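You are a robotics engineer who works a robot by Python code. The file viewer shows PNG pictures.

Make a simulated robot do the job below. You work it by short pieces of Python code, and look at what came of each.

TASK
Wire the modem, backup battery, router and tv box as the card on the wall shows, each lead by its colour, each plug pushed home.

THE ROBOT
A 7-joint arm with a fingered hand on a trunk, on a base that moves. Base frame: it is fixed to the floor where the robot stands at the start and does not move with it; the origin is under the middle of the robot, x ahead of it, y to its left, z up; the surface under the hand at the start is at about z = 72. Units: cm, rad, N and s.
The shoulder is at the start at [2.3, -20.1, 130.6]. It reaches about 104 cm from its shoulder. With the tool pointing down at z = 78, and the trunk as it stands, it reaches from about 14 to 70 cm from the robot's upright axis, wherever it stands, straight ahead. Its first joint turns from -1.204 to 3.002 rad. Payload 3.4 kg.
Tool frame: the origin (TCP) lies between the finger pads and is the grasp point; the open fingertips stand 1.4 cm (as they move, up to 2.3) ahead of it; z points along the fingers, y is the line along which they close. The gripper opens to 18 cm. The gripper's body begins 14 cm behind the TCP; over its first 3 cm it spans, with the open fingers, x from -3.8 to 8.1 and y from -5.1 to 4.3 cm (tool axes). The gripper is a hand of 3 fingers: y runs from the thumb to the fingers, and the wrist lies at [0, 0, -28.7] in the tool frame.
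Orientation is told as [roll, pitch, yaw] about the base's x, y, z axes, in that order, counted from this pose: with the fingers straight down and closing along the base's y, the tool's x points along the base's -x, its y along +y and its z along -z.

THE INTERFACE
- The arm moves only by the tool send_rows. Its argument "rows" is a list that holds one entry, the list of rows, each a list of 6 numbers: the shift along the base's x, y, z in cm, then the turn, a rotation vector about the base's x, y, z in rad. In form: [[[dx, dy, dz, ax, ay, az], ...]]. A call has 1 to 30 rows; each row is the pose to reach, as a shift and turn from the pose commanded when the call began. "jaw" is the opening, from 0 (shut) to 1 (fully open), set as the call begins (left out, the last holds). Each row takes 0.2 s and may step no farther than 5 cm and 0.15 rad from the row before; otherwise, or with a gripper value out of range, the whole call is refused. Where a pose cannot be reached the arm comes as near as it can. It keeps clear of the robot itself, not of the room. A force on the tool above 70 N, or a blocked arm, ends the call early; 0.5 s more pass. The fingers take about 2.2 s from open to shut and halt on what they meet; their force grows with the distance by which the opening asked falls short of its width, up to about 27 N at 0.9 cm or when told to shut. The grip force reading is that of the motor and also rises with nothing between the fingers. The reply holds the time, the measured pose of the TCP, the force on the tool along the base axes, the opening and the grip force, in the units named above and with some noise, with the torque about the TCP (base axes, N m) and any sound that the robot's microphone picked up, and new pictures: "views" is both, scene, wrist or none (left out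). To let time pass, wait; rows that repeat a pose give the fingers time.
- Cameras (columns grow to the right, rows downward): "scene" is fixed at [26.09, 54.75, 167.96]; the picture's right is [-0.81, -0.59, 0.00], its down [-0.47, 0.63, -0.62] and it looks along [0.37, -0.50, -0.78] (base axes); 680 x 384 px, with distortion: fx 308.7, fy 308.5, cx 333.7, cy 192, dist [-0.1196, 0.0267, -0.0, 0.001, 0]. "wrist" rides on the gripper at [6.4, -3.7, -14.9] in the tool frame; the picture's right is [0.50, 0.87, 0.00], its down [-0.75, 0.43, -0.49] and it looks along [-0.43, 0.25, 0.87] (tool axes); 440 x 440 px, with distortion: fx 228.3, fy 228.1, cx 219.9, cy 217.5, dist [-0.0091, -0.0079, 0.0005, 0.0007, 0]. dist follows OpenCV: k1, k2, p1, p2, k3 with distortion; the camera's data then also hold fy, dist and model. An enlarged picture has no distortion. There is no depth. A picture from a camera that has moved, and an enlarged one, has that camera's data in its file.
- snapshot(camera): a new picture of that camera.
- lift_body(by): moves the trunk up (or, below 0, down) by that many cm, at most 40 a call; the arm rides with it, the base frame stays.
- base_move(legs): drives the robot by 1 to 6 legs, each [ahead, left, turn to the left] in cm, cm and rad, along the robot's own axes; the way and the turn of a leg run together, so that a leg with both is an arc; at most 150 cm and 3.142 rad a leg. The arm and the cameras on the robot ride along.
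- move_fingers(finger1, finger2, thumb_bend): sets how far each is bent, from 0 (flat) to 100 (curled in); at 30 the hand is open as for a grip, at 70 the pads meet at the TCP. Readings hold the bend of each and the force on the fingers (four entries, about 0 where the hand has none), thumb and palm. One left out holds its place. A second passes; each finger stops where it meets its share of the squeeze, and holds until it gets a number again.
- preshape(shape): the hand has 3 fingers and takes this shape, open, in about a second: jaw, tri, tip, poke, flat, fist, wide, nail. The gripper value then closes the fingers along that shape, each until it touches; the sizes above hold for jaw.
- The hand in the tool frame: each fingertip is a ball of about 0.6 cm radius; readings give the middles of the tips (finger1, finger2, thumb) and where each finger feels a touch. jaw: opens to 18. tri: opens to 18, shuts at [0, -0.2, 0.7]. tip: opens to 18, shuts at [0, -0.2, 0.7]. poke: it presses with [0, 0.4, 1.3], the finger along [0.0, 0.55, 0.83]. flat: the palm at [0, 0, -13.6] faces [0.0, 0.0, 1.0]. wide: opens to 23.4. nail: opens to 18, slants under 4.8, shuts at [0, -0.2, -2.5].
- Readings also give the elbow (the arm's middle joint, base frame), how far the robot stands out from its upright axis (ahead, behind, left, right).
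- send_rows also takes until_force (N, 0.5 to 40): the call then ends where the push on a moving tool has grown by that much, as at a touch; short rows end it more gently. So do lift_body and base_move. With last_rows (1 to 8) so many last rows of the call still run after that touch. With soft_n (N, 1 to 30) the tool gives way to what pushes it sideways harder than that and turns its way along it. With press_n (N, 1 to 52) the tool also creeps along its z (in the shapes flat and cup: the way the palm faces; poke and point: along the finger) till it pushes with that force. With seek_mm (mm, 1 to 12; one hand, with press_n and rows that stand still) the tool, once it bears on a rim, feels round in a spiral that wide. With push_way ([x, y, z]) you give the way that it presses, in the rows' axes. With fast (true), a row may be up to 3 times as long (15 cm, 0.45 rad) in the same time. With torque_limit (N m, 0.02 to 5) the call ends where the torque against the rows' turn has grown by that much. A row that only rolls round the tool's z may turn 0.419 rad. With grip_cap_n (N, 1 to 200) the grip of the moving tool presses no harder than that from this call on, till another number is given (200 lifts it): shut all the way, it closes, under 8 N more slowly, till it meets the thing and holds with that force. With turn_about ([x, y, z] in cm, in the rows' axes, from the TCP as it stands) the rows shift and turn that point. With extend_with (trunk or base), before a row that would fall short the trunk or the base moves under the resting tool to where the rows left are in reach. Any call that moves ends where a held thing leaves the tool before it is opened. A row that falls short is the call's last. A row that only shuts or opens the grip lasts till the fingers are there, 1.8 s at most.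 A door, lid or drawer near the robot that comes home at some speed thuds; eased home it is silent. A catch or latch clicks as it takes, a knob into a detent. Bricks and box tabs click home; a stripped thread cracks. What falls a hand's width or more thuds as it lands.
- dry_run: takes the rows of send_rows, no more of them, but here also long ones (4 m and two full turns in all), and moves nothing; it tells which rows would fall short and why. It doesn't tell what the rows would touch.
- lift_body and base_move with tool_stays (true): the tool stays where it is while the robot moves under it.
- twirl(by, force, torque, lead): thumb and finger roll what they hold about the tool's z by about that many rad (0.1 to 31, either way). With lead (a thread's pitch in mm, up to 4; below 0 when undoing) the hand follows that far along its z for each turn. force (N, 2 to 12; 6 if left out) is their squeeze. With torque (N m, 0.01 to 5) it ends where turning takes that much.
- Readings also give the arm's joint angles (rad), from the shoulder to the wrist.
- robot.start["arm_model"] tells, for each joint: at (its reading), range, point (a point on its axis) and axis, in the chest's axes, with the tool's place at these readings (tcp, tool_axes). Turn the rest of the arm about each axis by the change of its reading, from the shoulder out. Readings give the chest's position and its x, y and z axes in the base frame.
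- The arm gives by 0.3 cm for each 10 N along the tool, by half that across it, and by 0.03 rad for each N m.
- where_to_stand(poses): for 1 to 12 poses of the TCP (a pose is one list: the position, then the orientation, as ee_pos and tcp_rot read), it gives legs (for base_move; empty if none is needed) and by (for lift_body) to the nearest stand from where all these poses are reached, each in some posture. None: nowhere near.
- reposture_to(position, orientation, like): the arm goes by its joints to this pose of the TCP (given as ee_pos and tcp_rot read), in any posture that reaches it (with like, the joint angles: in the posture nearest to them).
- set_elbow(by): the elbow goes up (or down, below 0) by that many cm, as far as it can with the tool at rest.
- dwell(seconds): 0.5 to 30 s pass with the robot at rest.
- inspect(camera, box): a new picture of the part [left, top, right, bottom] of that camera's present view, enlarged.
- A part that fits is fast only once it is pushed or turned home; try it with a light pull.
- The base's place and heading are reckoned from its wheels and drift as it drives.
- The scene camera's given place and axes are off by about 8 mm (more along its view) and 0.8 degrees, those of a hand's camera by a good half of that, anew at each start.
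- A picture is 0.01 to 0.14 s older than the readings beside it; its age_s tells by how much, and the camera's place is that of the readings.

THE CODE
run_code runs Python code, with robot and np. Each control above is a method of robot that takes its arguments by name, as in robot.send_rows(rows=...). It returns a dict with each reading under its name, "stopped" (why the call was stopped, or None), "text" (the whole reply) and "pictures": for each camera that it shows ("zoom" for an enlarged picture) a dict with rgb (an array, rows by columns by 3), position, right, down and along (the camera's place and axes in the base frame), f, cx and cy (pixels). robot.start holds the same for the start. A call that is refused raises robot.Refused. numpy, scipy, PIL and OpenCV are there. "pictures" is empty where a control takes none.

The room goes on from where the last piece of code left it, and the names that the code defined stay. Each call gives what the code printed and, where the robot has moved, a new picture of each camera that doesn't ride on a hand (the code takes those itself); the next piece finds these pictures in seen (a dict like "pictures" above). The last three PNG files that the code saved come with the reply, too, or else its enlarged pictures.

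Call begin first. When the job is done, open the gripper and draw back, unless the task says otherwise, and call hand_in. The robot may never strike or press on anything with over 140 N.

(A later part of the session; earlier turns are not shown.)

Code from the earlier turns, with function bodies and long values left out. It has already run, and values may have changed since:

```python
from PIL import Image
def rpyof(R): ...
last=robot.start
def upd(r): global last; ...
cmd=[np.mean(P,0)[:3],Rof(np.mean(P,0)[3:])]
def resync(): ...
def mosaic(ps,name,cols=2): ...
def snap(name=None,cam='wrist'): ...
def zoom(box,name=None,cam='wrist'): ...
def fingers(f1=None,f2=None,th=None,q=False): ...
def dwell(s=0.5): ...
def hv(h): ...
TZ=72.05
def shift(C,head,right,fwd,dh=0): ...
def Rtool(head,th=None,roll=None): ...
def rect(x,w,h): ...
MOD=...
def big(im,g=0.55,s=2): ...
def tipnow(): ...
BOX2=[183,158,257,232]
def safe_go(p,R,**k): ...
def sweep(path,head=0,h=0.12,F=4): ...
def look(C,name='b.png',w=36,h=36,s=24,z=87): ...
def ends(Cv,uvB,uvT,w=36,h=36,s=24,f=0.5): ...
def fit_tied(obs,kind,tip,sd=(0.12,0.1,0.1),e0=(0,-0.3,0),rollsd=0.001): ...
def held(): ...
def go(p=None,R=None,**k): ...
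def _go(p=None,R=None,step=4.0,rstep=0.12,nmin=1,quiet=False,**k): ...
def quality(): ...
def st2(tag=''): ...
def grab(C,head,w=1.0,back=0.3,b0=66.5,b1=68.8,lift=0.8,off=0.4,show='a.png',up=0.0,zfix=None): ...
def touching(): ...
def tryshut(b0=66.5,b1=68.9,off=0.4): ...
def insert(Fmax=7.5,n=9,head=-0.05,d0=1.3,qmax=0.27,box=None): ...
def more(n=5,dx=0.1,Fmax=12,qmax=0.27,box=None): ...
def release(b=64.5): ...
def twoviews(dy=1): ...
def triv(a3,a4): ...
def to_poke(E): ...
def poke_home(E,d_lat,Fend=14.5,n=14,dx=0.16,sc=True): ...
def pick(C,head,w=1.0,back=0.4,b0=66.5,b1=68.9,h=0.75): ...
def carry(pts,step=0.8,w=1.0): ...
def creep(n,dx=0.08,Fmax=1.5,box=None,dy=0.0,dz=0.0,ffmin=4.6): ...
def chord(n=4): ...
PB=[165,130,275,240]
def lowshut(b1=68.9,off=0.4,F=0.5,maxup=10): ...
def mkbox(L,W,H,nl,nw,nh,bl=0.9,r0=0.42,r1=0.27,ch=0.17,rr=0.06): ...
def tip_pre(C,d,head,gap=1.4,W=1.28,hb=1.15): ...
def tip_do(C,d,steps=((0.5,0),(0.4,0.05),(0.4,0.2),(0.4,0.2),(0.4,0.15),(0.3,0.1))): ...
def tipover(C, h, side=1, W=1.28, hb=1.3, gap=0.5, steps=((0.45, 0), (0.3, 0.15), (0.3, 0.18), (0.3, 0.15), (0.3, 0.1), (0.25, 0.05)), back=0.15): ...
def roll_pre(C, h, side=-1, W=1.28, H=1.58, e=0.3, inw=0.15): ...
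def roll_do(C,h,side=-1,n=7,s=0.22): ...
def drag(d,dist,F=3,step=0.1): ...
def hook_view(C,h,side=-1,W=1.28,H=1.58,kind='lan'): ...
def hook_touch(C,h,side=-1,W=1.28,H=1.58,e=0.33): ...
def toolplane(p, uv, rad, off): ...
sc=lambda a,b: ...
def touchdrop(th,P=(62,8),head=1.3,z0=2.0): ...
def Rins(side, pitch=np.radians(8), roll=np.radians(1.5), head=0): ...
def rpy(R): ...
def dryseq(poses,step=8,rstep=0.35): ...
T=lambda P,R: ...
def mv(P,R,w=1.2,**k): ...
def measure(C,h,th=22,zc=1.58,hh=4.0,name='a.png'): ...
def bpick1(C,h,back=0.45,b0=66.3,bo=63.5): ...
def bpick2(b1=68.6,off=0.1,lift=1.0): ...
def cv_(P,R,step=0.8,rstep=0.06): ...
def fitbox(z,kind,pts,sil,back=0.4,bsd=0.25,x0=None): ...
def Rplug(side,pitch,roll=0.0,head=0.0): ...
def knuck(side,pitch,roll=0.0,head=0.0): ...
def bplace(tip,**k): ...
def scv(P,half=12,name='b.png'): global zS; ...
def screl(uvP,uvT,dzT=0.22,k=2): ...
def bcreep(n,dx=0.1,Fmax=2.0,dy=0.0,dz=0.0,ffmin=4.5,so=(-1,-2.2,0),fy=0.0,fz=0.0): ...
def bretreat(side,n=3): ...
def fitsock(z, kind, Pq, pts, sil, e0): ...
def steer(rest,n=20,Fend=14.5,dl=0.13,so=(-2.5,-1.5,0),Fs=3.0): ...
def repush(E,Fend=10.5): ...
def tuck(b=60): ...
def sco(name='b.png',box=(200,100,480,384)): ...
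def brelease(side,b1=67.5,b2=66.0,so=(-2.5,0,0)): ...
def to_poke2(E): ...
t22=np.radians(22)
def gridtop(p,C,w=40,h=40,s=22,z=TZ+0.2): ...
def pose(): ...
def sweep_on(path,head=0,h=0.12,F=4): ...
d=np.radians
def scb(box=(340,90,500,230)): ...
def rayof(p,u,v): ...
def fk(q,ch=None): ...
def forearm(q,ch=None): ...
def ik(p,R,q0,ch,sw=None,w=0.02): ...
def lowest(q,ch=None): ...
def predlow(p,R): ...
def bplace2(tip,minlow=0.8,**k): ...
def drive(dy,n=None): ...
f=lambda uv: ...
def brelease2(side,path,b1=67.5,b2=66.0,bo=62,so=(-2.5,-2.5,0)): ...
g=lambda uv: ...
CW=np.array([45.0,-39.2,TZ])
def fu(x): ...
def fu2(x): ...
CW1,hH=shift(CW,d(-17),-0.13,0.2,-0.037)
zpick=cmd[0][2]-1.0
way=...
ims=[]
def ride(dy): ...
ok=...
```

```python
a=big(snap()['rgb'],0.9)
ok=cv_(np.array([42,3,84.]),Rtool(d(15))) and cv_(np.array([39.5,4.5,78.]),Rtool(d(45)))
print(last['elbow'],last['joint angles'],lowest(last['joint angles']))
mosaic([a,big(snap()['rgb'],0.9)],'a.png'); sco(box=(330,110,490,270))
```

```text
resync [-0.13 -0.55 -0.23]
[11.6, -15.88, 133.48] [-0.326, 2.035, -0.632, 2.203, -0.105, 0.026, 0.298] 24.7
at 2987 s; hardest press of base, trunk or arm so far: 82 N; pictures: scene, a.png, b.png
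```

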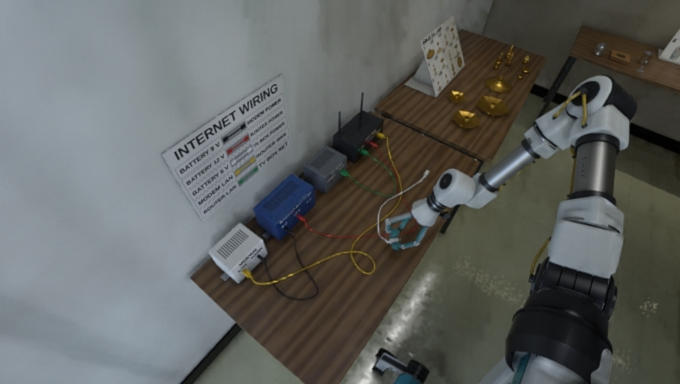

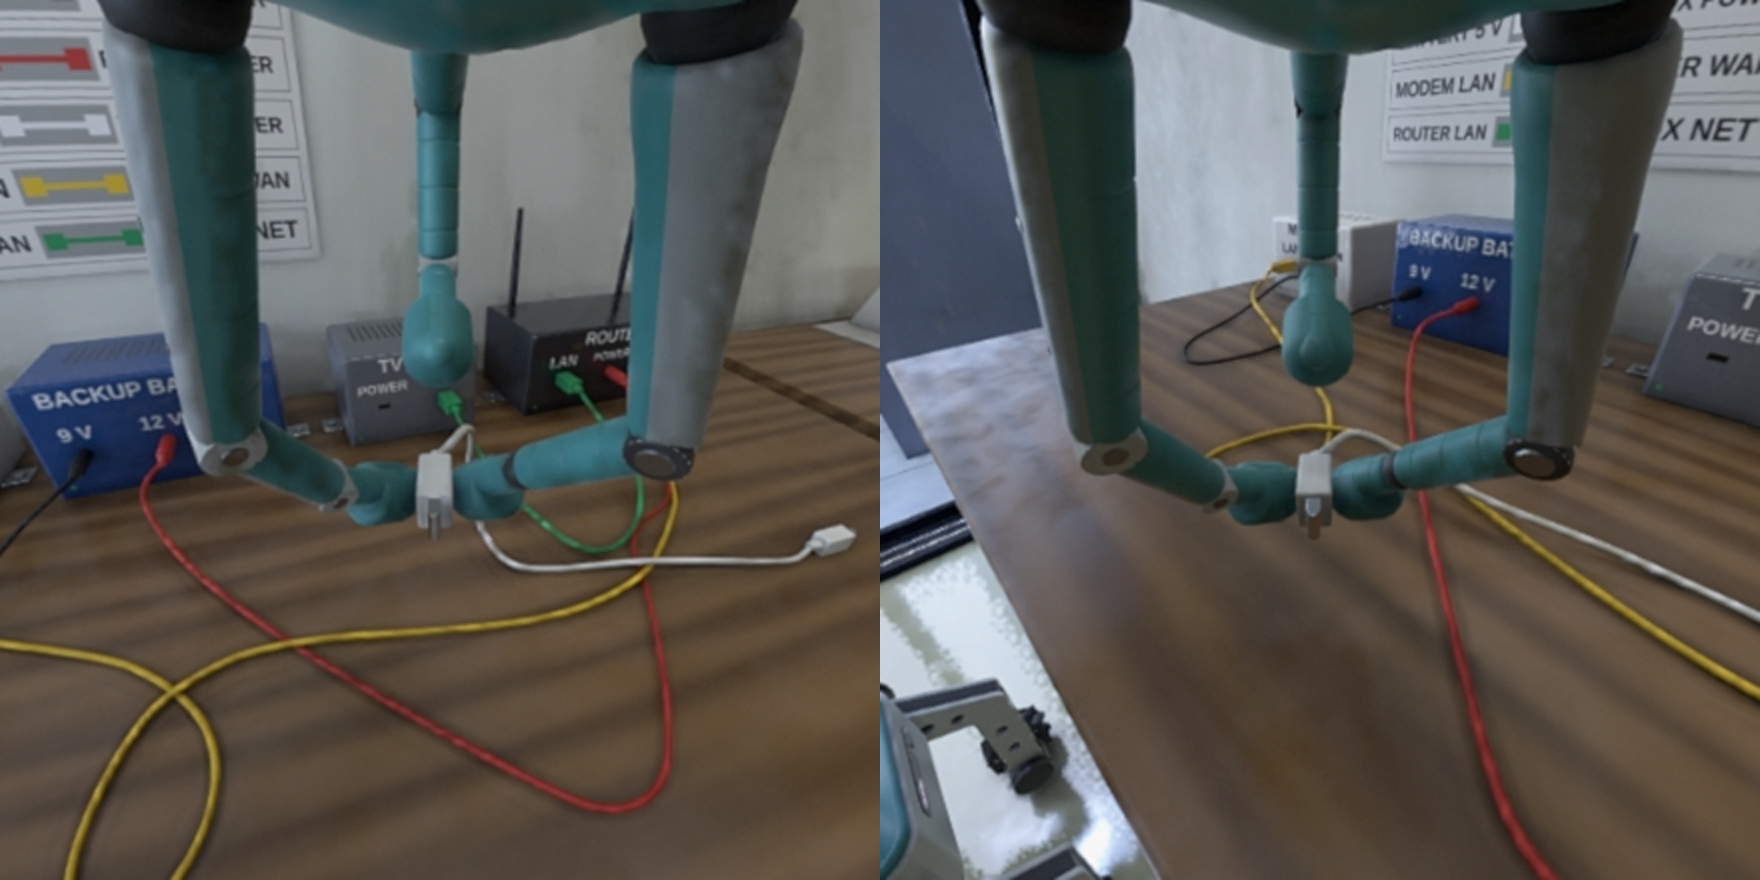

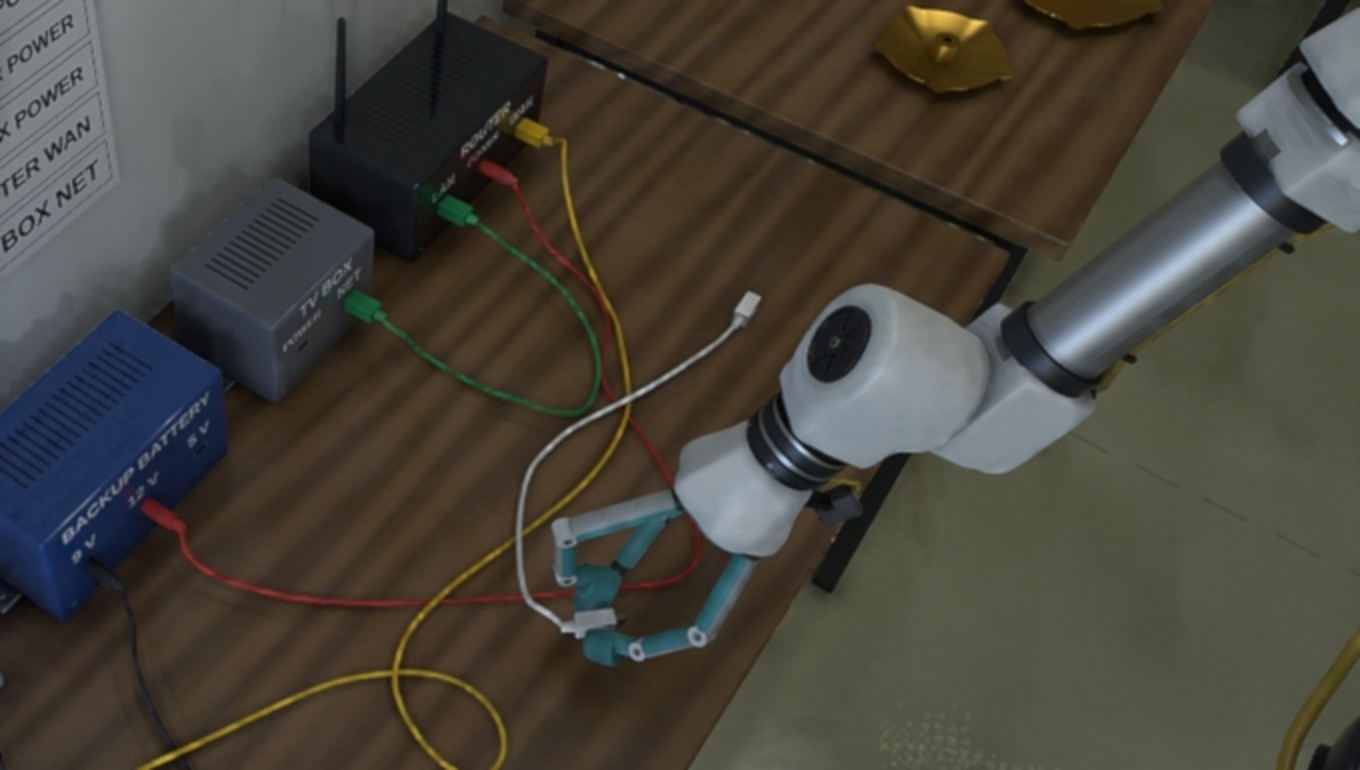

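```python
p=cmd[0].copy(); p[2]=zpick+0.6; safe_go(p,cmd[1],step=0.6,until_force=3,quiet=True); dwell()
for i in range(14):
    go(cmd[0]-[0,0,0.08],quiet=True); dwell()
    if last['mean force'][2]>0.9: break
st2('down')
fingers(66,None,66.1,q=True); fingers(63,None,63.1,q=True); dwell(); st2('open')
a=big(zoom(PB)['rgb'],0.9,1)
go(cmd[0]+[0,0,3],step=0.5,until_force=3,quiet=True); go(cmd[0]+[0,0,8],step=1.5,quiet=True); dwell(); resync(); print(last['joint angles'])
mosaic([a,big(snap()['rgb'],0.9,1)],'a.png'); sco(box=(330,110,490,270))
```

```text
down z 73.81 F [-1.97, 0.26, 6.32] ff 7.8 10.5 tipz [72.8  72.78] q 0.21 tips [1.11, 0.6, 0.8] [0.0, -1.26, 0.82]
open z 73.97 F [-0.53, -2.04, 11.87] ff 4.7 8.2 tipz [72.73 72.74] q 0.82 tips [2.28, 0.8, 0.57] [0.04, -2.17, 0.8]
STOP stopped in row 3: the held thing left the tool; the commanded pose is now the measured one
[-0.225, 2.108, -0.693, 2.248, -0.091, 0.059, 0.319]
at 3011 s; hardest press of base, trunk or arm so far: 82 N; pictures: scene, a.png, b.png
```

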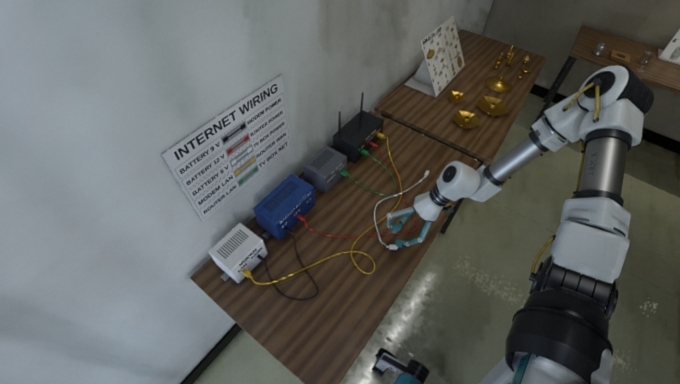

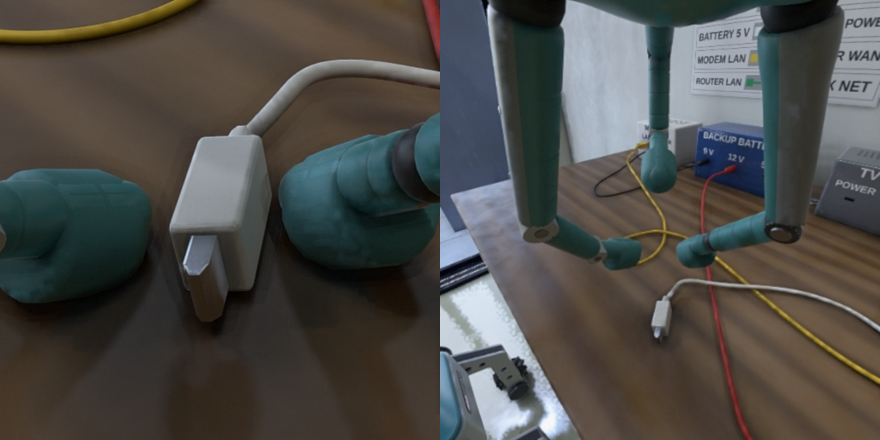

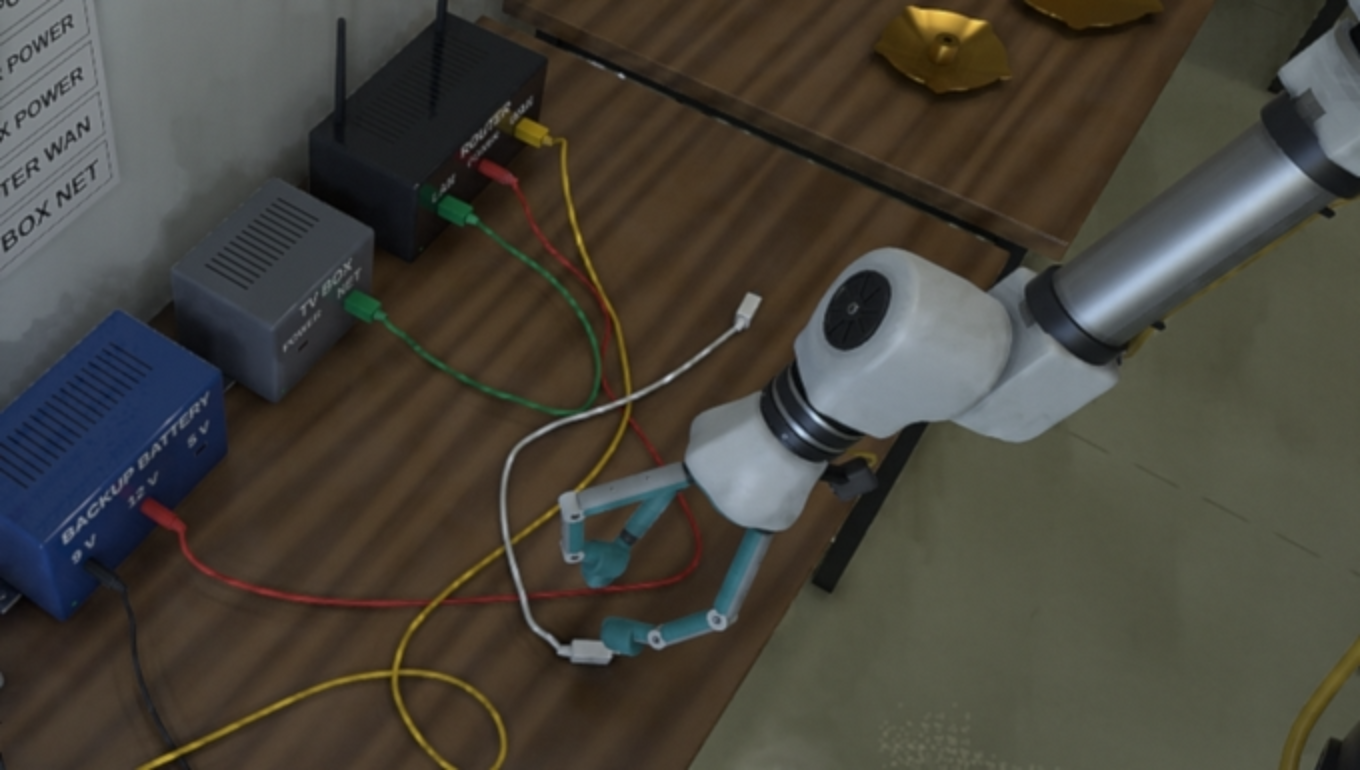

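```python
TH=d(51)
CW2=np.array([45.0,-32.0,TZ]); hW2=d(-80)
mv([47,-5,88],Rtool(d(0),t22)); print(last['joint angles'])
mv([47,-28,88],Rtool(d(-50),t22)); print(last['joint angles'])
fingers(60,None,60.1,q=True)
mv(CW2+[0,0,12],Rtool(hW2,t22)); print(last['elbow'],last['joint angles'])
z=measure(CW2,hW2); print(last['elbow'],last['joint angles'])
```

```text
[-0.3, 2.459, -0.565, 2.241, 0.403, -0.079, 0.826]
[-0.559, 2.573, -0.752, 1.819, 0.555, 0.145, 1.534]
[27.9, -3.27, 139.44] [-0.766, 2.574, -0.742, 1.583, 0.12, 0.281, 2.536]
[29.83, -5.26, 134.31] [-0.93, 2.506, -0.641, 1.531, 0.154, 0.182, 2.534]
at 3021 s; hardest press of base, trunk or arm so far: 82 N; pictures: scene, a.png
```

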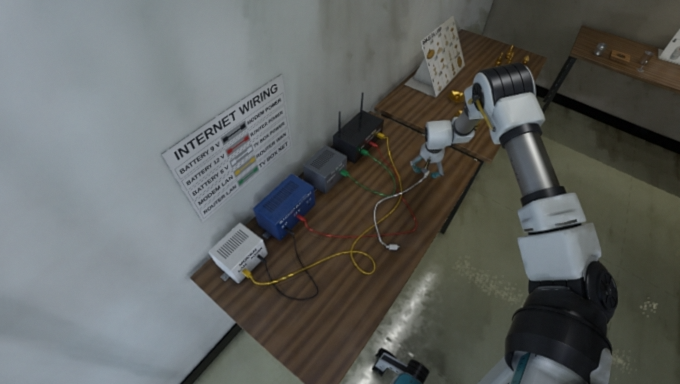

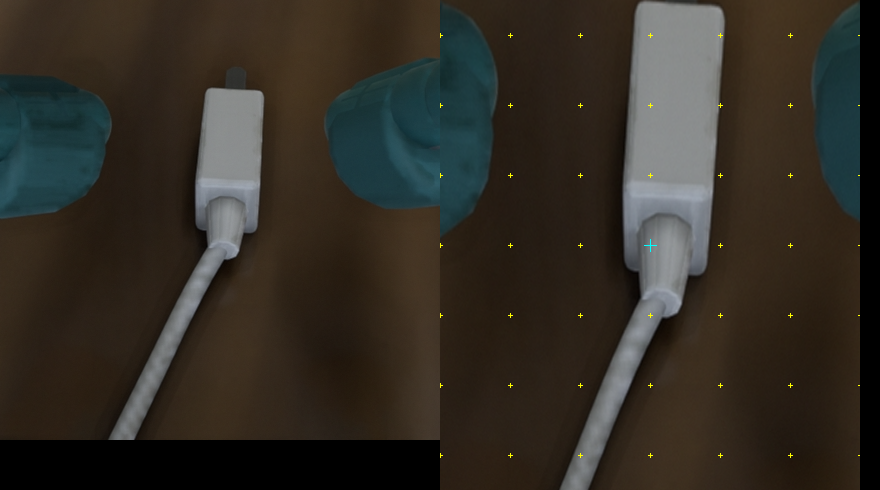

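```python
CW2,hW2=shift(CW2,hW2,0.34,2.13,-0.065); print(CW2,np.degrees(hW2))
mv(CW2+[0,0,22],Rtool(hW2,t22)); dwell(); resync()
ch=(np.array(last['chest position']),np.array(last['chest axes']))
qn,e=ik(cmd[0],cmd[1],np.array([1.3,1.3,-1.6,1.6,0.9,-1.4,1.3]),ch); print(qn,e,forearm(qn))
try:
    r=upd(robot.reposture_to(position=[float(v) for v in cmd[0]],orientation=[float(v) for v in rpyof(cmd[1])],like=[float(v) for v in qn])); print(r['stopped']); dwell(); resync()
except robot.Refused as ex: print('refused',ex)
print(last['ee_pos'],last['elbow'],last['joint angles'],last['chest position'])
```

```text
[ 45.04 -34.16  72.05] -83.72422566835034
[ 1.47  1.55 -1.43  1.67  1.18 -1.55  0.53] 1.179883209255768e-05 {'end': array([ 43.1, -17.9, 119. ]), 'start': array([ 19.1, -20.7, 119.6]), 'wrist': array([ 43.9, -24. , 121.5]), 'ax6': array([ 0.12, -0.92,  0.37]), 'elbow': array([  7.4, -18.8, 119.9])}
None
[45.08, -34.53, 94.91] [7.04, -19.2, 120.11] [1.072, 1.546, -1.025, 1.696, 1.171, -1.569, 0.559] [1.6, 38.73, 120.54]
at 3030 s; hardest press of base, trunk or arm so far: 82 N; pictures: scene
```

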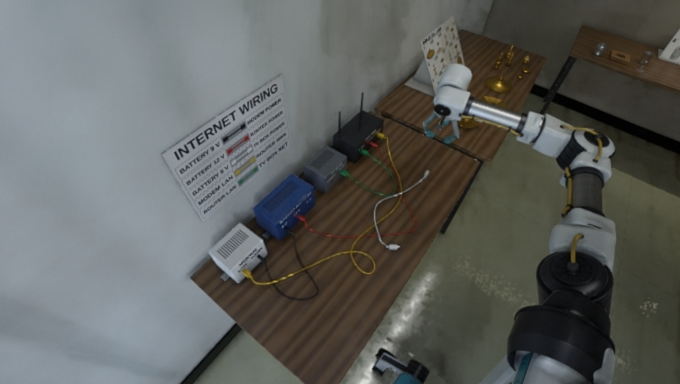

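```python
mv(CW2+[0,0,12],Rtool(hW2,t22)); z=measure(CW2,hW2); print(last['elbow'],last['joint angles'])
```

```text
[9.32, -18.16, 116.27] [0.827, 1.456, -1.169, 1.592, 1.052, -1.216, 0.696]
at 3034 s; hardest press of base, trunk or arm so far: 82 N; pictures: scene, a.png
```

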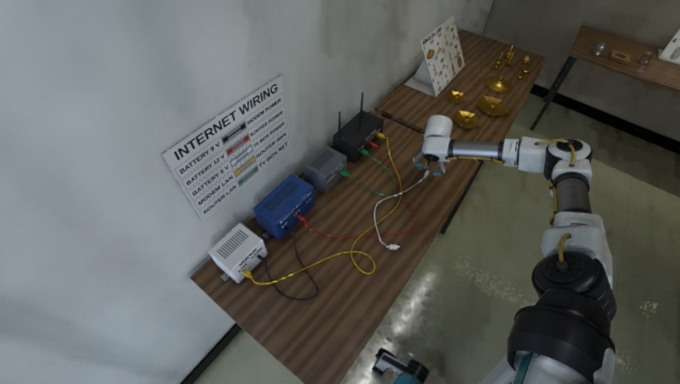

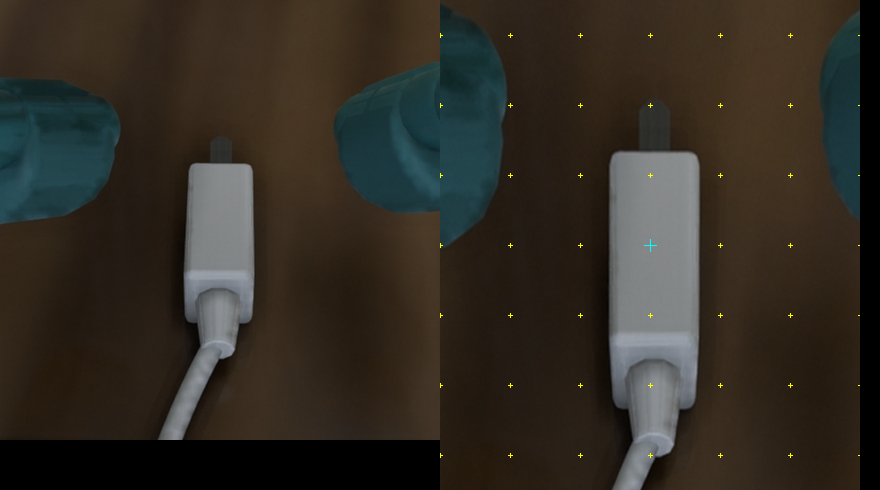

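```python
CW2,hW2=shift(CW2,hW2,0.06,0.02,0.0)
bpick1(CW2,hW2,back=0.55,bo=64.0); print(last['elbow'],last['joint angles'])
```

```text
down z 74.7 F [-0.12, 0.1, -0.52] ff 0.0 0.0 tipz [73.46 73.48] q None tips [1.73, 0.95, 0.7] [0.0, -2.0, 0.72]
near z 74.71 F [-0.1, 0.02, -0.49] ff 0.1 0.0 tipz [73.64 73.62] q None tips [1.4, 0.73, 0.65] [-0.04, -1.61, 0.78]
[11.13, -17.26, 111.01] [0.724, 1.332, -1.36, 1.689, 0.4, -1.398, 1.208]
at 3042 s; hardest press of base, trunk or arm so far: 82 N; pictures: scene, a.png
```

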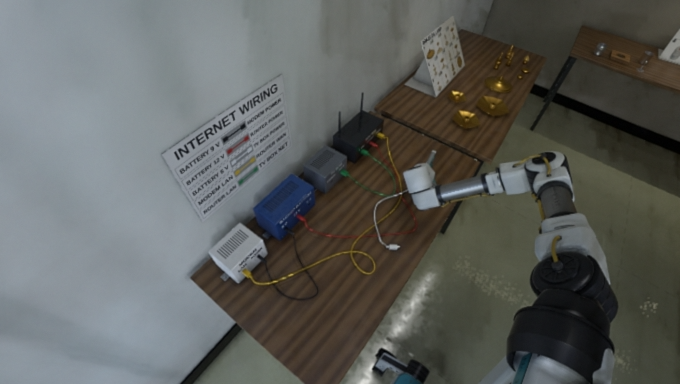

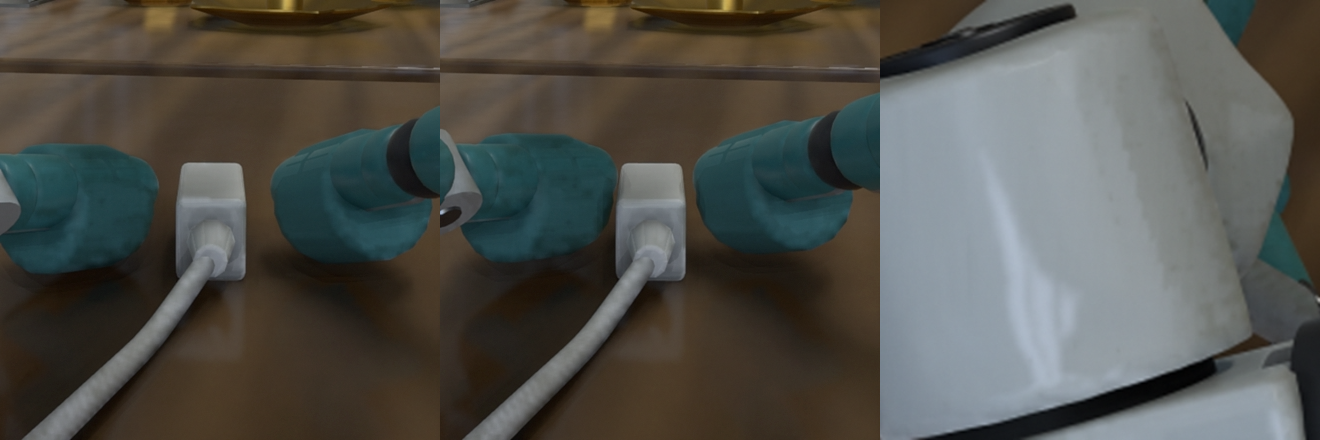

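```python
go(cmd[0]+0.07*hv(hW2)[1],quiet=True); bpick2(b1=68.4)
way=[(np.array([46,-32,80.]),Rtool(hW2)),(np.array([54,-24,85.]),Rtool(d(-40))),(np.array([60,-5,86.]),Rtool(0)),(np.array([62,15,87.]),Rtool(d(20))),(np.array([60,38,87.]),Rtool(d(40)))]
dryseq([T(*w) for w in way])
```

```text
touch z 73.8 F [-0.52, -0.16, 0.96] ff 0.0 1.5 tipz [72.73 72.73] q None tips [1.4, 0.73, 0.65] [-0.04, -1.44, 0.85]
[None, None, [0.43, -1.6, 1.47]]
free 3 z 73.95 F [0.22, 0.29, 0.13] ff 0.0 0.0 tipz [72.88 72.95] q None tips [1.4, 0.73, 0.65] [-0.07, -1.42, 0.79]
shut z 73.94 F [-0.22, 0.13, 0.0] ff 6.8 6.9 tipz [73.11 73.08] q 0.13 tips [0.95, 0.66, 0.71] [-0.04, -1.16, 0.69]
chord 1.32 skew 0.01 touch z 0.84 0.79 ff 6.8 6.8
chord 1.20 skew -0.04 touch z 0.80 0.79 ff 6.8 6.8
13 rows: every row is in reach
at 3068 s; hardest press of base, trunk or arm so far: 82 N; pictures: scene, a.png
```

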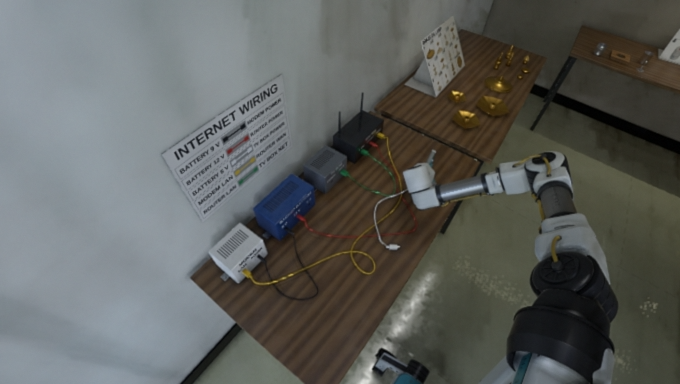

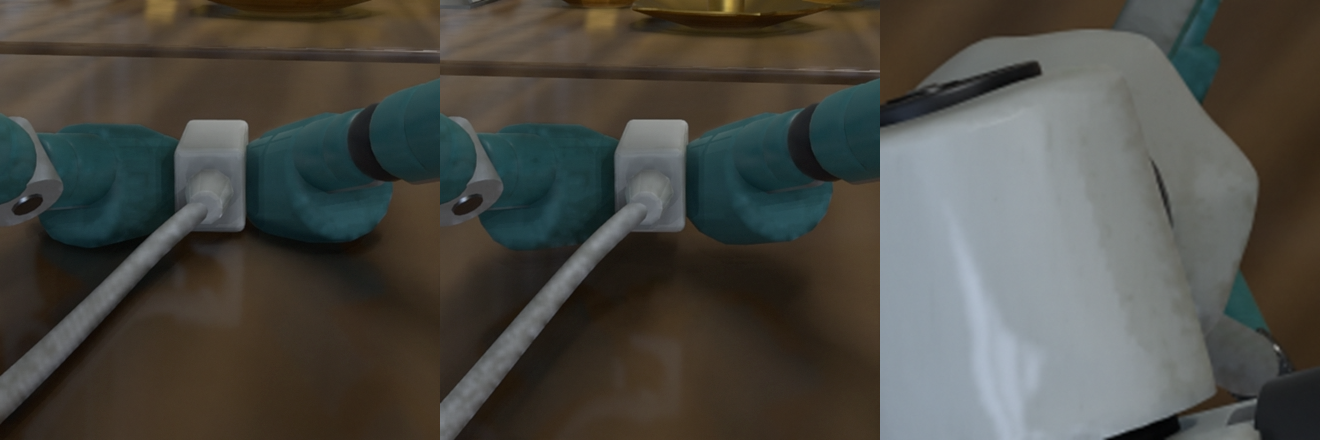

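```python
ims=[]
for w in way:
    ok=cv_(*w); ims.append(scb((290,130,480,310))); print(last['elbow'],last['joint angles'],last['finger forces'][0],last['force'])
    if not ok: break
mosaic(ims[1:],'a.png',2); Image.fromarray(big(snap()['rgb'],0.9)).save('b.png')
```

```text
[10.57, -17.58, 113.53] [0.777, 1.382, -1.286, 1.812, 0.454, -1.517, 1.131] 6.8 [-0.3, 0.2, 0.0]
[5.33, -19.04, 119.22] [0.73, 1.597, -1.286, 2.014, 0.213, -0.962, 0.791] 6.7 [0.2, -0.3, 0.5]
[6.63, -18.93, 117.81] [0.716, 1.545, -1.23, 2.098, 0.206, -0.562, 0.335] 6.8 [0.4, 0.4, 0.5]
[14.28, -16.32, 112.03] [0.906, 1.276, -1.326, 2.211, 0.372, -0.702, -0.005] 6.8 [0.1, 0.1, 0.4]
[25.52, -8.31, 105.28] [1.011, 0.876, -1.421, 2.21, 0.424, -0.855, -0.185] 6.9 [0.9, -0.5, -0.2]
at 3104 s; hardest press of base, trunk or arm so far: 82 N; pictures: scene, a.png, b.png
```

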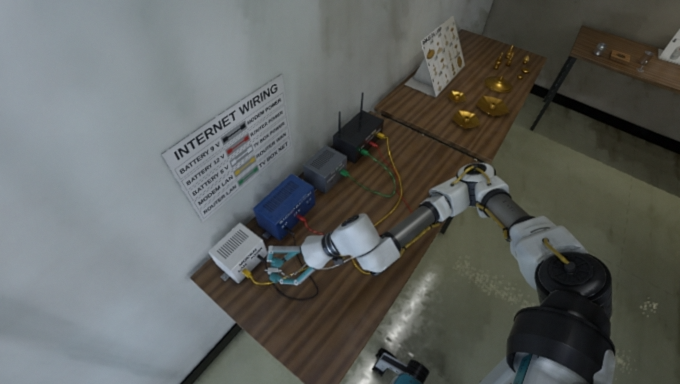

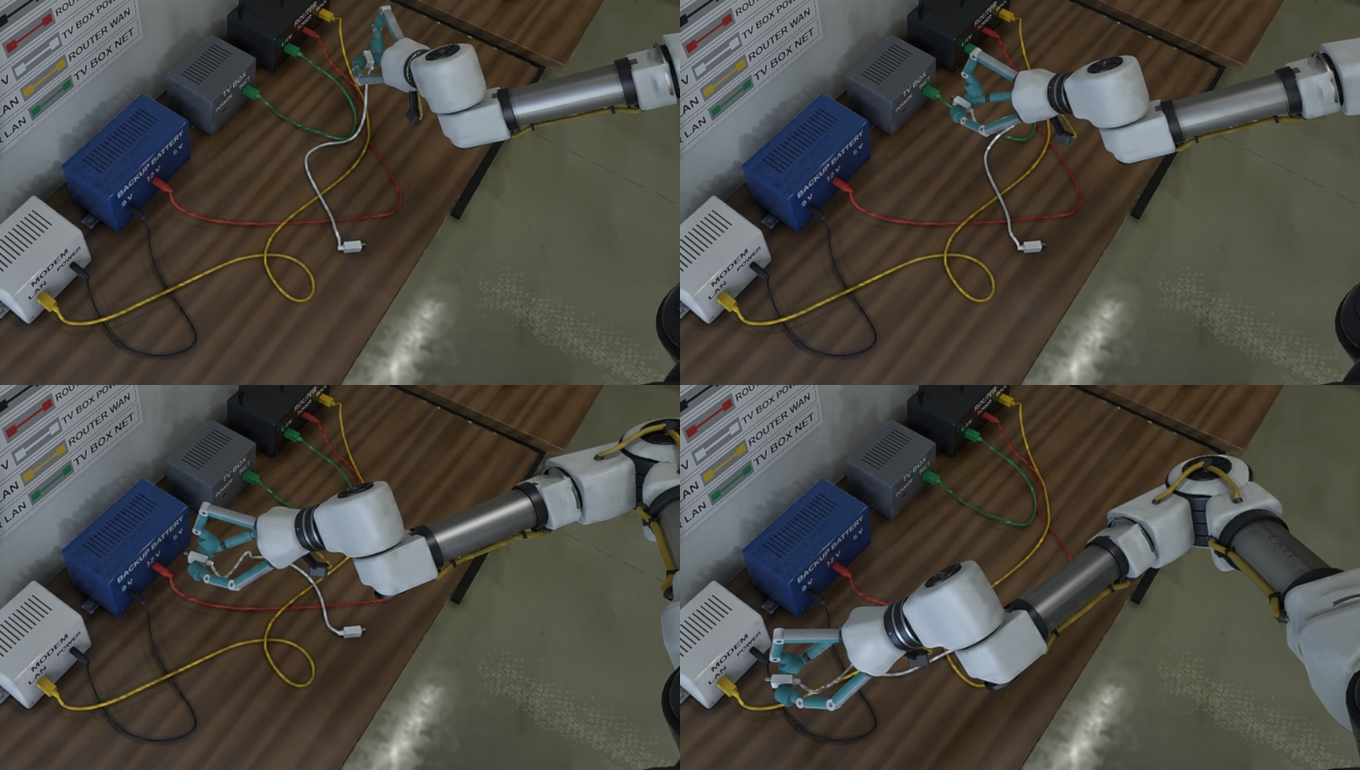

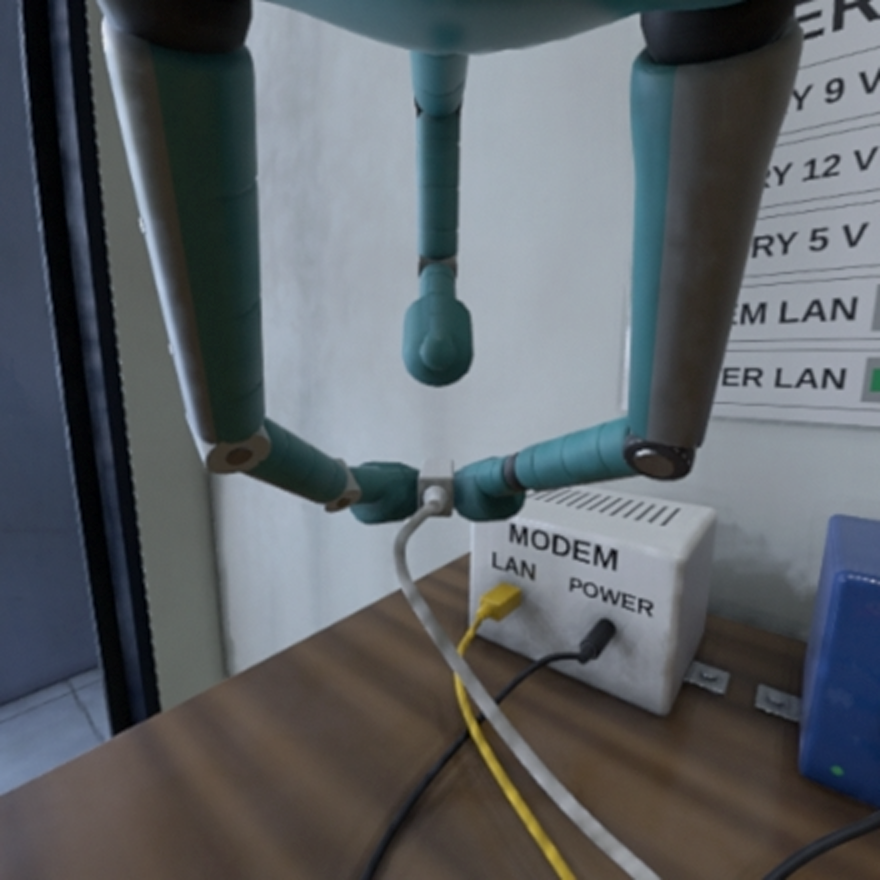

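```python
way=[(np.array([60,33,85.]),Rtool(d(10))),(np.array([61,20,83.]),Rtool(d(-15))),(np.array([62,9,82.]),Rtool(d(-10)))]
dryseq([T(*w) for w in way]+[T(np.array([63,9,84.]),Rins(-1)),T(np.array([66,9,78.]),Rins(-1)),T(np.array([70.5,9,77.]),Rins(-1))])
ims=[]
for w in way:
    ok=cv_(*w); ims.append(scb((290,130,480,310))); print(last['elbow'],last['joint angles'],last['finger forces'][0],last['force'])
    if not ok: break
mosaic(ims,'a.png',2); Image.fromarray(big(snap()['rgb'],0.9)).save('b.png')
```

```text
13 rows: every row is in reach

[25.42, -4.06, 99.41] [0.855, 0.737, -1.393, 2.229, 0.049, -1.358, 0.271] 6.8 [0.8, 0.2, -0.2]
[22.78, -6.06, 99.12] [0.778, 0.798, -1.319, 2.171, -0.012, -1.56, 0.511] 7.0 [1.2, -0.3, -0.3]
[16.13, -13.61, 105.43] [0.719, 1.108, -1.255, 2.15, 0.045, -1.169, 0.468] 7.0 [0.4, 0.5, -0.1]
at 3118 s; hardest press of base, trunk or arm so far: 82 N; pictures: scene, a.png, b.png
```

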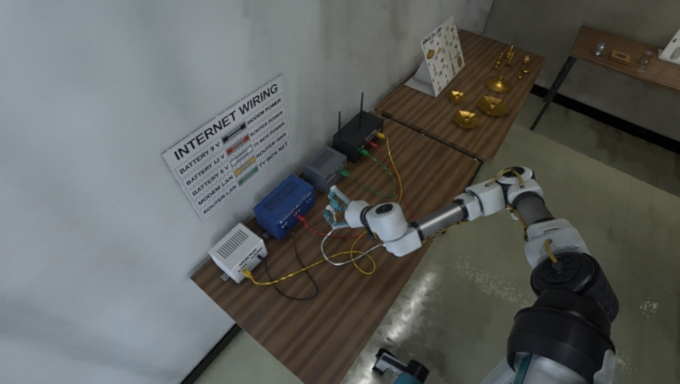

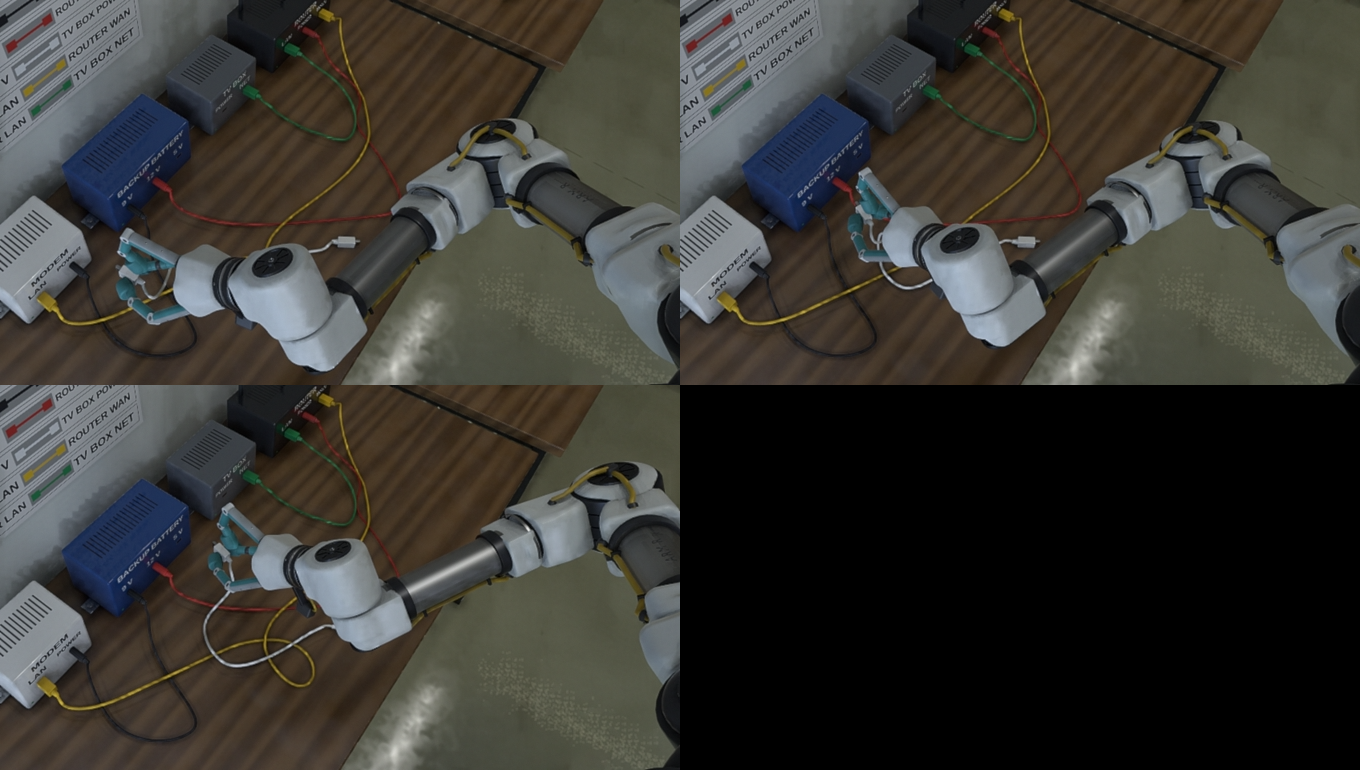

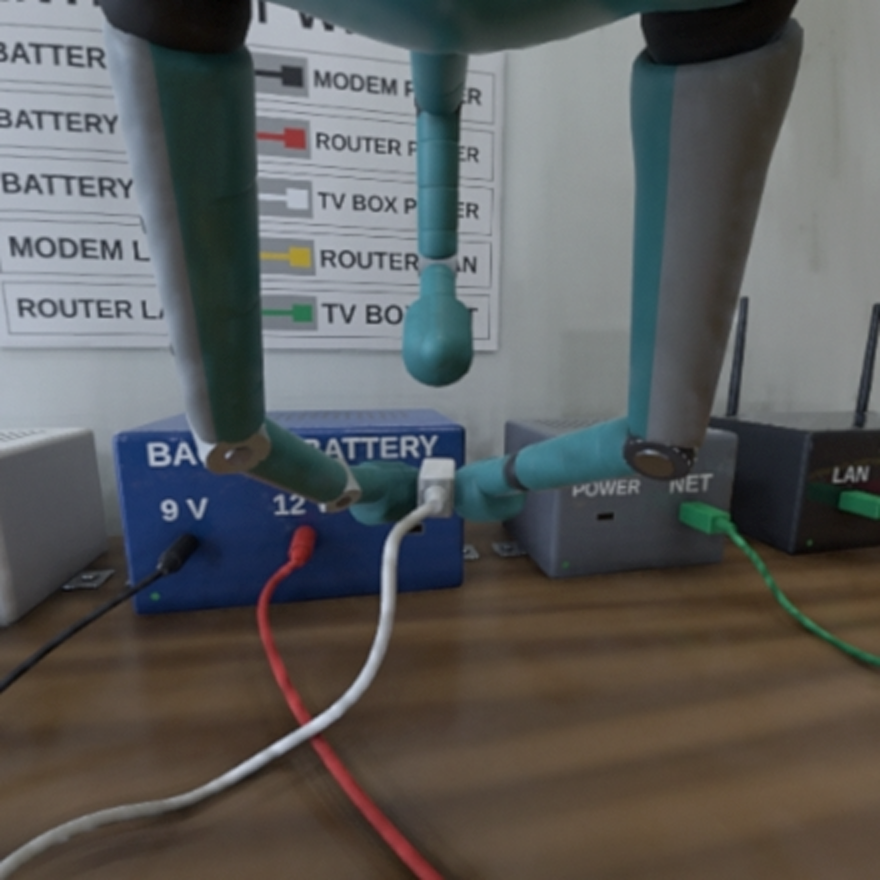

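```python
ok=cv_(np.array([62,9,86.]),Rtool(0)) and cv_(np.array([62,9,86.]),Rins(-1))
print(last['elbow'],last['joint angles'],lowest(last['joint angles']),forearm(last['joint angles']))
for P in ([65,9,81.],[66,9,78.],[70.5,9,77.]): print(predlow(*T(np.array(P),Rins(-1))))
sco(box=(290,130,480,310))
```

```text
[7.32, -15.81, 105.98] [0.195, 1.223, -0.775, 1.733, 0.513, 0.445, 1.061] 10.2 {'end': array([35.7, -5.2, 87.2]), 'start': array([ 16.8, -14.4,  99.1]), 'wrist': array([39.7, -9.5, 90.2]), 'ax6': array([ 0.61, -0.65,  0.45]), 'elbow': array([  7.4, -15.9, 106.1])}
(np.float64(4.6), np.float64(1.5), np.float64(0.0))
(np.float64(1.6), np.float64(1.38), np.float64(0.0))
(np.float64(0.0), np.float64(1.17), np.float64(0.0))
at 3126 s; hardest press of base, trunk or arm so far: 82 N; pictures: scene, b.png
```

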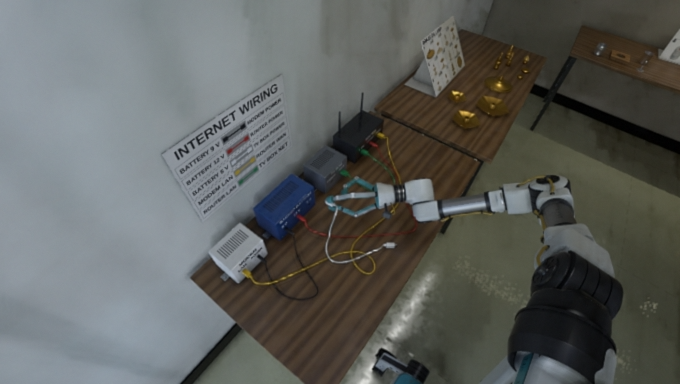

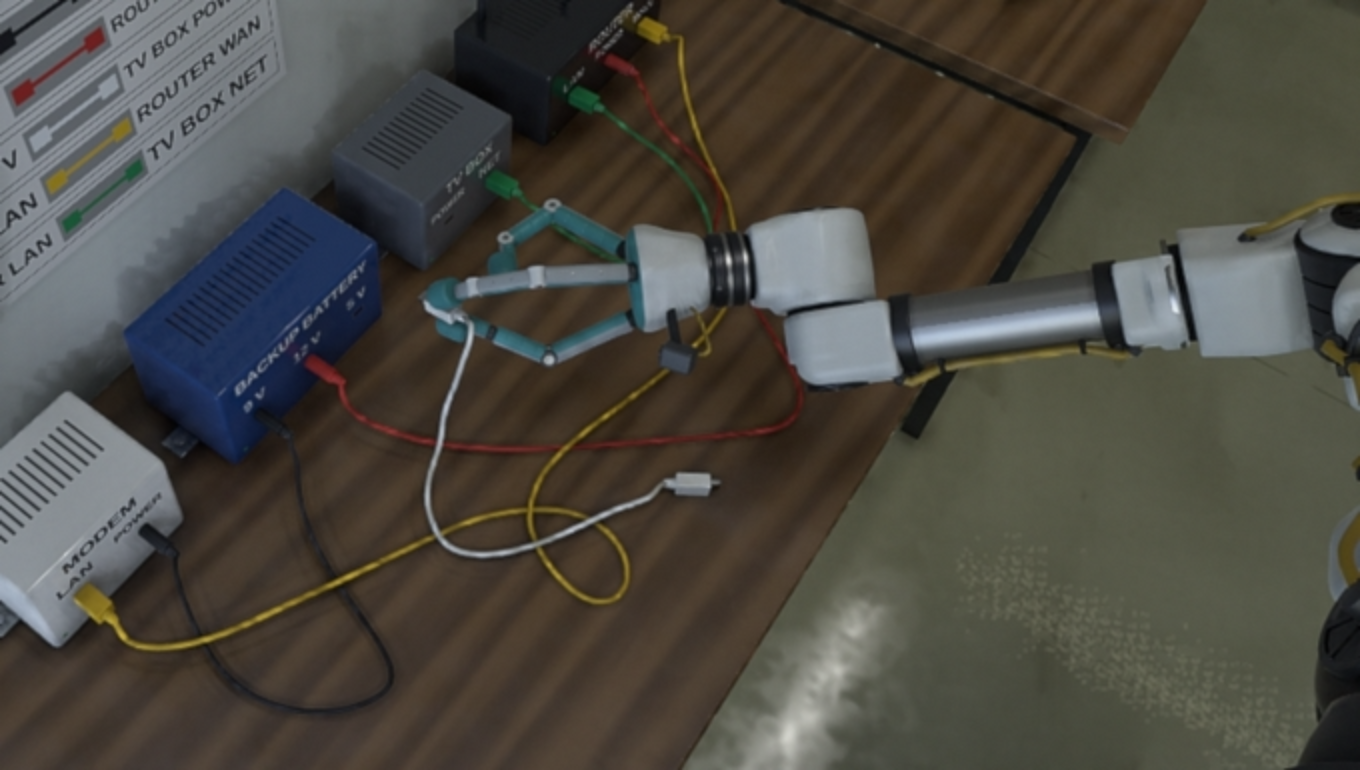

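```python
cp,ca=np.array(last['chest position']),np.array(last['chest axes']); q0=np.array(last['joint angles'])
pf,Rf=T(np.array([70.3,9,77.]),Rins(-1))
for dy in (-10,-18,-26,-34):
    for dz in (0,8):
        ch=(cp+[0,dy,dz],ca); q,e=ik(pf,Rf,q0,ch); o=['free %.1f q3 %.1f q5 %.1f q6 %.1f'%(lowest(q,ch),q[2],q[4],q[5])]
        for sw in (-1.6,-1.2,-0.8,-0.4):
            q2,e=ik(pf,Rf,q,ch,sw); o.append('%.1f|q4 %.1f q5 %.1f q6 %.1f|%s'%(lowest(q2,ch),q2[3],q2[4],q2[5],'ok' if e<0.1 else 'X'))
        print(dy,dz,o)
```

```text
-10 0 ['free 0.8 q3 -1.0 q5 0.4 q6 0.4', '4.1|q4 1.5 q5 1.1 q6 0.5|ok', '2.5|q4 1.4 q5 0.7 q6 0.4|ok', '-1.0|q4 1.3 q5 0.0 q6 0.5|ok', '-2.2|q4 1.2 q5 -0.7 q6 0.6|ok']
-10 8 ['free 1.0 q3 -1.1 q5 0.4 q6 0.6', '3.6|q4 1.2 q5 1.0 q6 0.7|ok', '1.5|q4 1.1 q5 0.5 q6 0.6|ok', '-0.7|q4 1.0 q5 -0.0 q6 0.6|ok', '-1.7|q4 0.9 q5 -0.6 q6 0.8|ok']
-18 0 ['free 1.8 q3 -0.9 q5 0.4 q6 0.2', '2.2|q4 1.6 q5 1.5 q6 0.5|ok', '2.9|q4 1.6 q5 1.1 q6 0.3|ok', '-0.6|q4 1.4 q5 -0.0 q6 0.3|ok', '-2.2|q4 1.2 q5 -0.8 q6 0.5|ok']
-18 8 ['free 2.0 q3 -1.0 q5 0.4 q6 0.4', '3.3|q4 1.3 q5 1.2 q6 0.6|ok', '3.7|q4 1.2 q5 0.7 q6 0.5|ok', '-0.2|q4 1.1 q5 -0.0 q6 0.5|ok', '-1.8|q4 1.0 q5 -0.7 q6 0.6|ok']
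-26 0 ['free 2.4 q3 -0.8 q5 0.4 q6 0.1', '1.1|q4 1.6 q5 1.8 q6 0.4|ok', '0.9|q4 1.6 q5 1.8 q6 0.2|ok', '-0.1|q4 1.4 q5 -0.0 q6 0.2|ok', '-2.2|q4 1.3 q5 -1.0 q6 0.4|ok']
-26 8 ['free 3.0 q3 -1.0 q5 0.4 q6 0.3', '2.0|q4 1.4 q5 1.5 q6 0.5|ok', '2.8|q4 1.3 q5 1.0 q6 0.3|ok', '0.5|q4 1.1 q5 -0.0 q6 0.4|ok', '-1.7|q4 1.0 q5 -0.8 q6 0.5|ok']
-34 0 ['free 2.7 q3 -0.8 q5 0.2 q6 -0.0', '0.9|q4 1.6 q5 2.1 q6 0.5|ok', '1.3|q4 1.6 q5 2.2 q6 0.2|ok', '2.2|q4 1.5 q5 0.2 q6 0.0|ok', '0.9|q4 1.6 q5 1.1 q6 -0.4|ok']
-34 8 ['free 3.8 q3 -0.9 q5 0.4 q6 0.2', '1.2|q4 1.4 q5 1.7 q6 0.5|ok', '1.2|q4 1.4 q5 1.4 q6 0.3|ok', '1.5|q4 1.2 q5 0.0 q6 0.2|ok', '-1.6|q4 1.0 q5 -0.8 q6 0.5|ok']
at 3126 s; hardest press of base, trunk or arm so far: 82 N; pictures: none, as the robot has not moved
```

```python
drive(-15)
cv_(np.array([64.5,9,83.]),Rins(-1)); print(last['elbow'],last['joint angles'],lowest(last['joint angles']),predlow(pf,Rf))
r=upd(robot.set_elbow(by=6)); dwell(); resync(); print(r['stopped'],last['elbow'],last['joint angles'],lowest(last['joint angles']),predlow(pf,Rf),last['finger forces'][0])
```

```text
None [-0.28, 24.45, -0.008] [61.92, 7.74, 86.12] [6.97, -24.93, 95.91] [0.115, 0.908, -0.616, 1.95, 0.452, 0.03, 0.883] low 11.4 6.9
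[9.53, -23.79, 95.34] [0.218, 0.871, -0.726, 1.813, 0.471, 0.099, 0.867] 8.3 (np.float64(1.9), np.float64(1.47), np.float64(0.0))
None [13.05, -27.44, 100.65] [0.428, 1.018, -0.92, 1.911, 1.538, 0.122, -0.03] 7.4 (np.float64(3.3), np.float64(1.57), np.float64(0.0)) 6.7
at 3136 s; hardest press of base, trunk or arm so far: 82 N; pictures: scene
```

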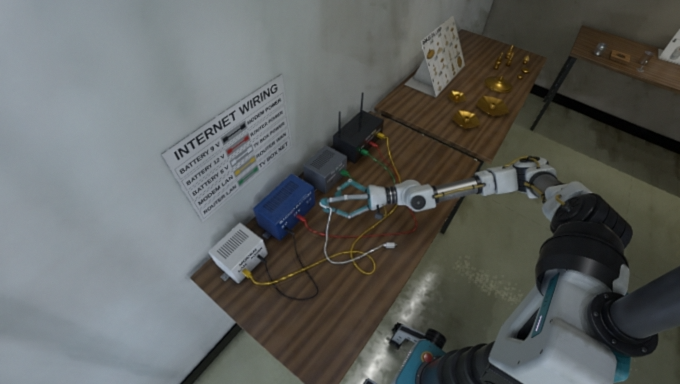

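```python
cv_(np.array([66,8.8,81.]),Rins(-1)); print(last['elbow'],last['joint angles'],lowest(last['joint angles']),predlow(pf,Rf))
cv_(np.array([66.5,8.8,78.8]),Rins(-1)); dwell(); resync(); print(last['elbow'],last['joint angles'],lowest(last['joint angles']),predlow(pf,Rf),last['mean force']); chord(2)
zB=zoom(BOX2); Image.fromarray(big(zB['rgb'],0.8)).save('a.png')
sco(box=(285,160,425,270))
```

```text
[14.09, -26.31, 99.95] [0.476, 0.984, -1.002, 1.84, 1.401, 0.169, 0.093] 6.2 (np.float64(3.2), np.float64(1.57), np.float64(0.0))
[15.03, -25.99, 99.55] [0.522, 0.96, -1.101, 1.768, 1.293, 0.237, 0.201] 4.5 (np.float64(3.4), np.float64(1.57), np.float64(0.0)) [-0.34, -0.34, 0.34]
chord 1.35 skew 0.05 touch z 0.77 0.79 ff 7.0 6.9
at 3141 s; hardest press of base, trunk or arm so far: 82 N; pictures: scene, a.png, b.png
```

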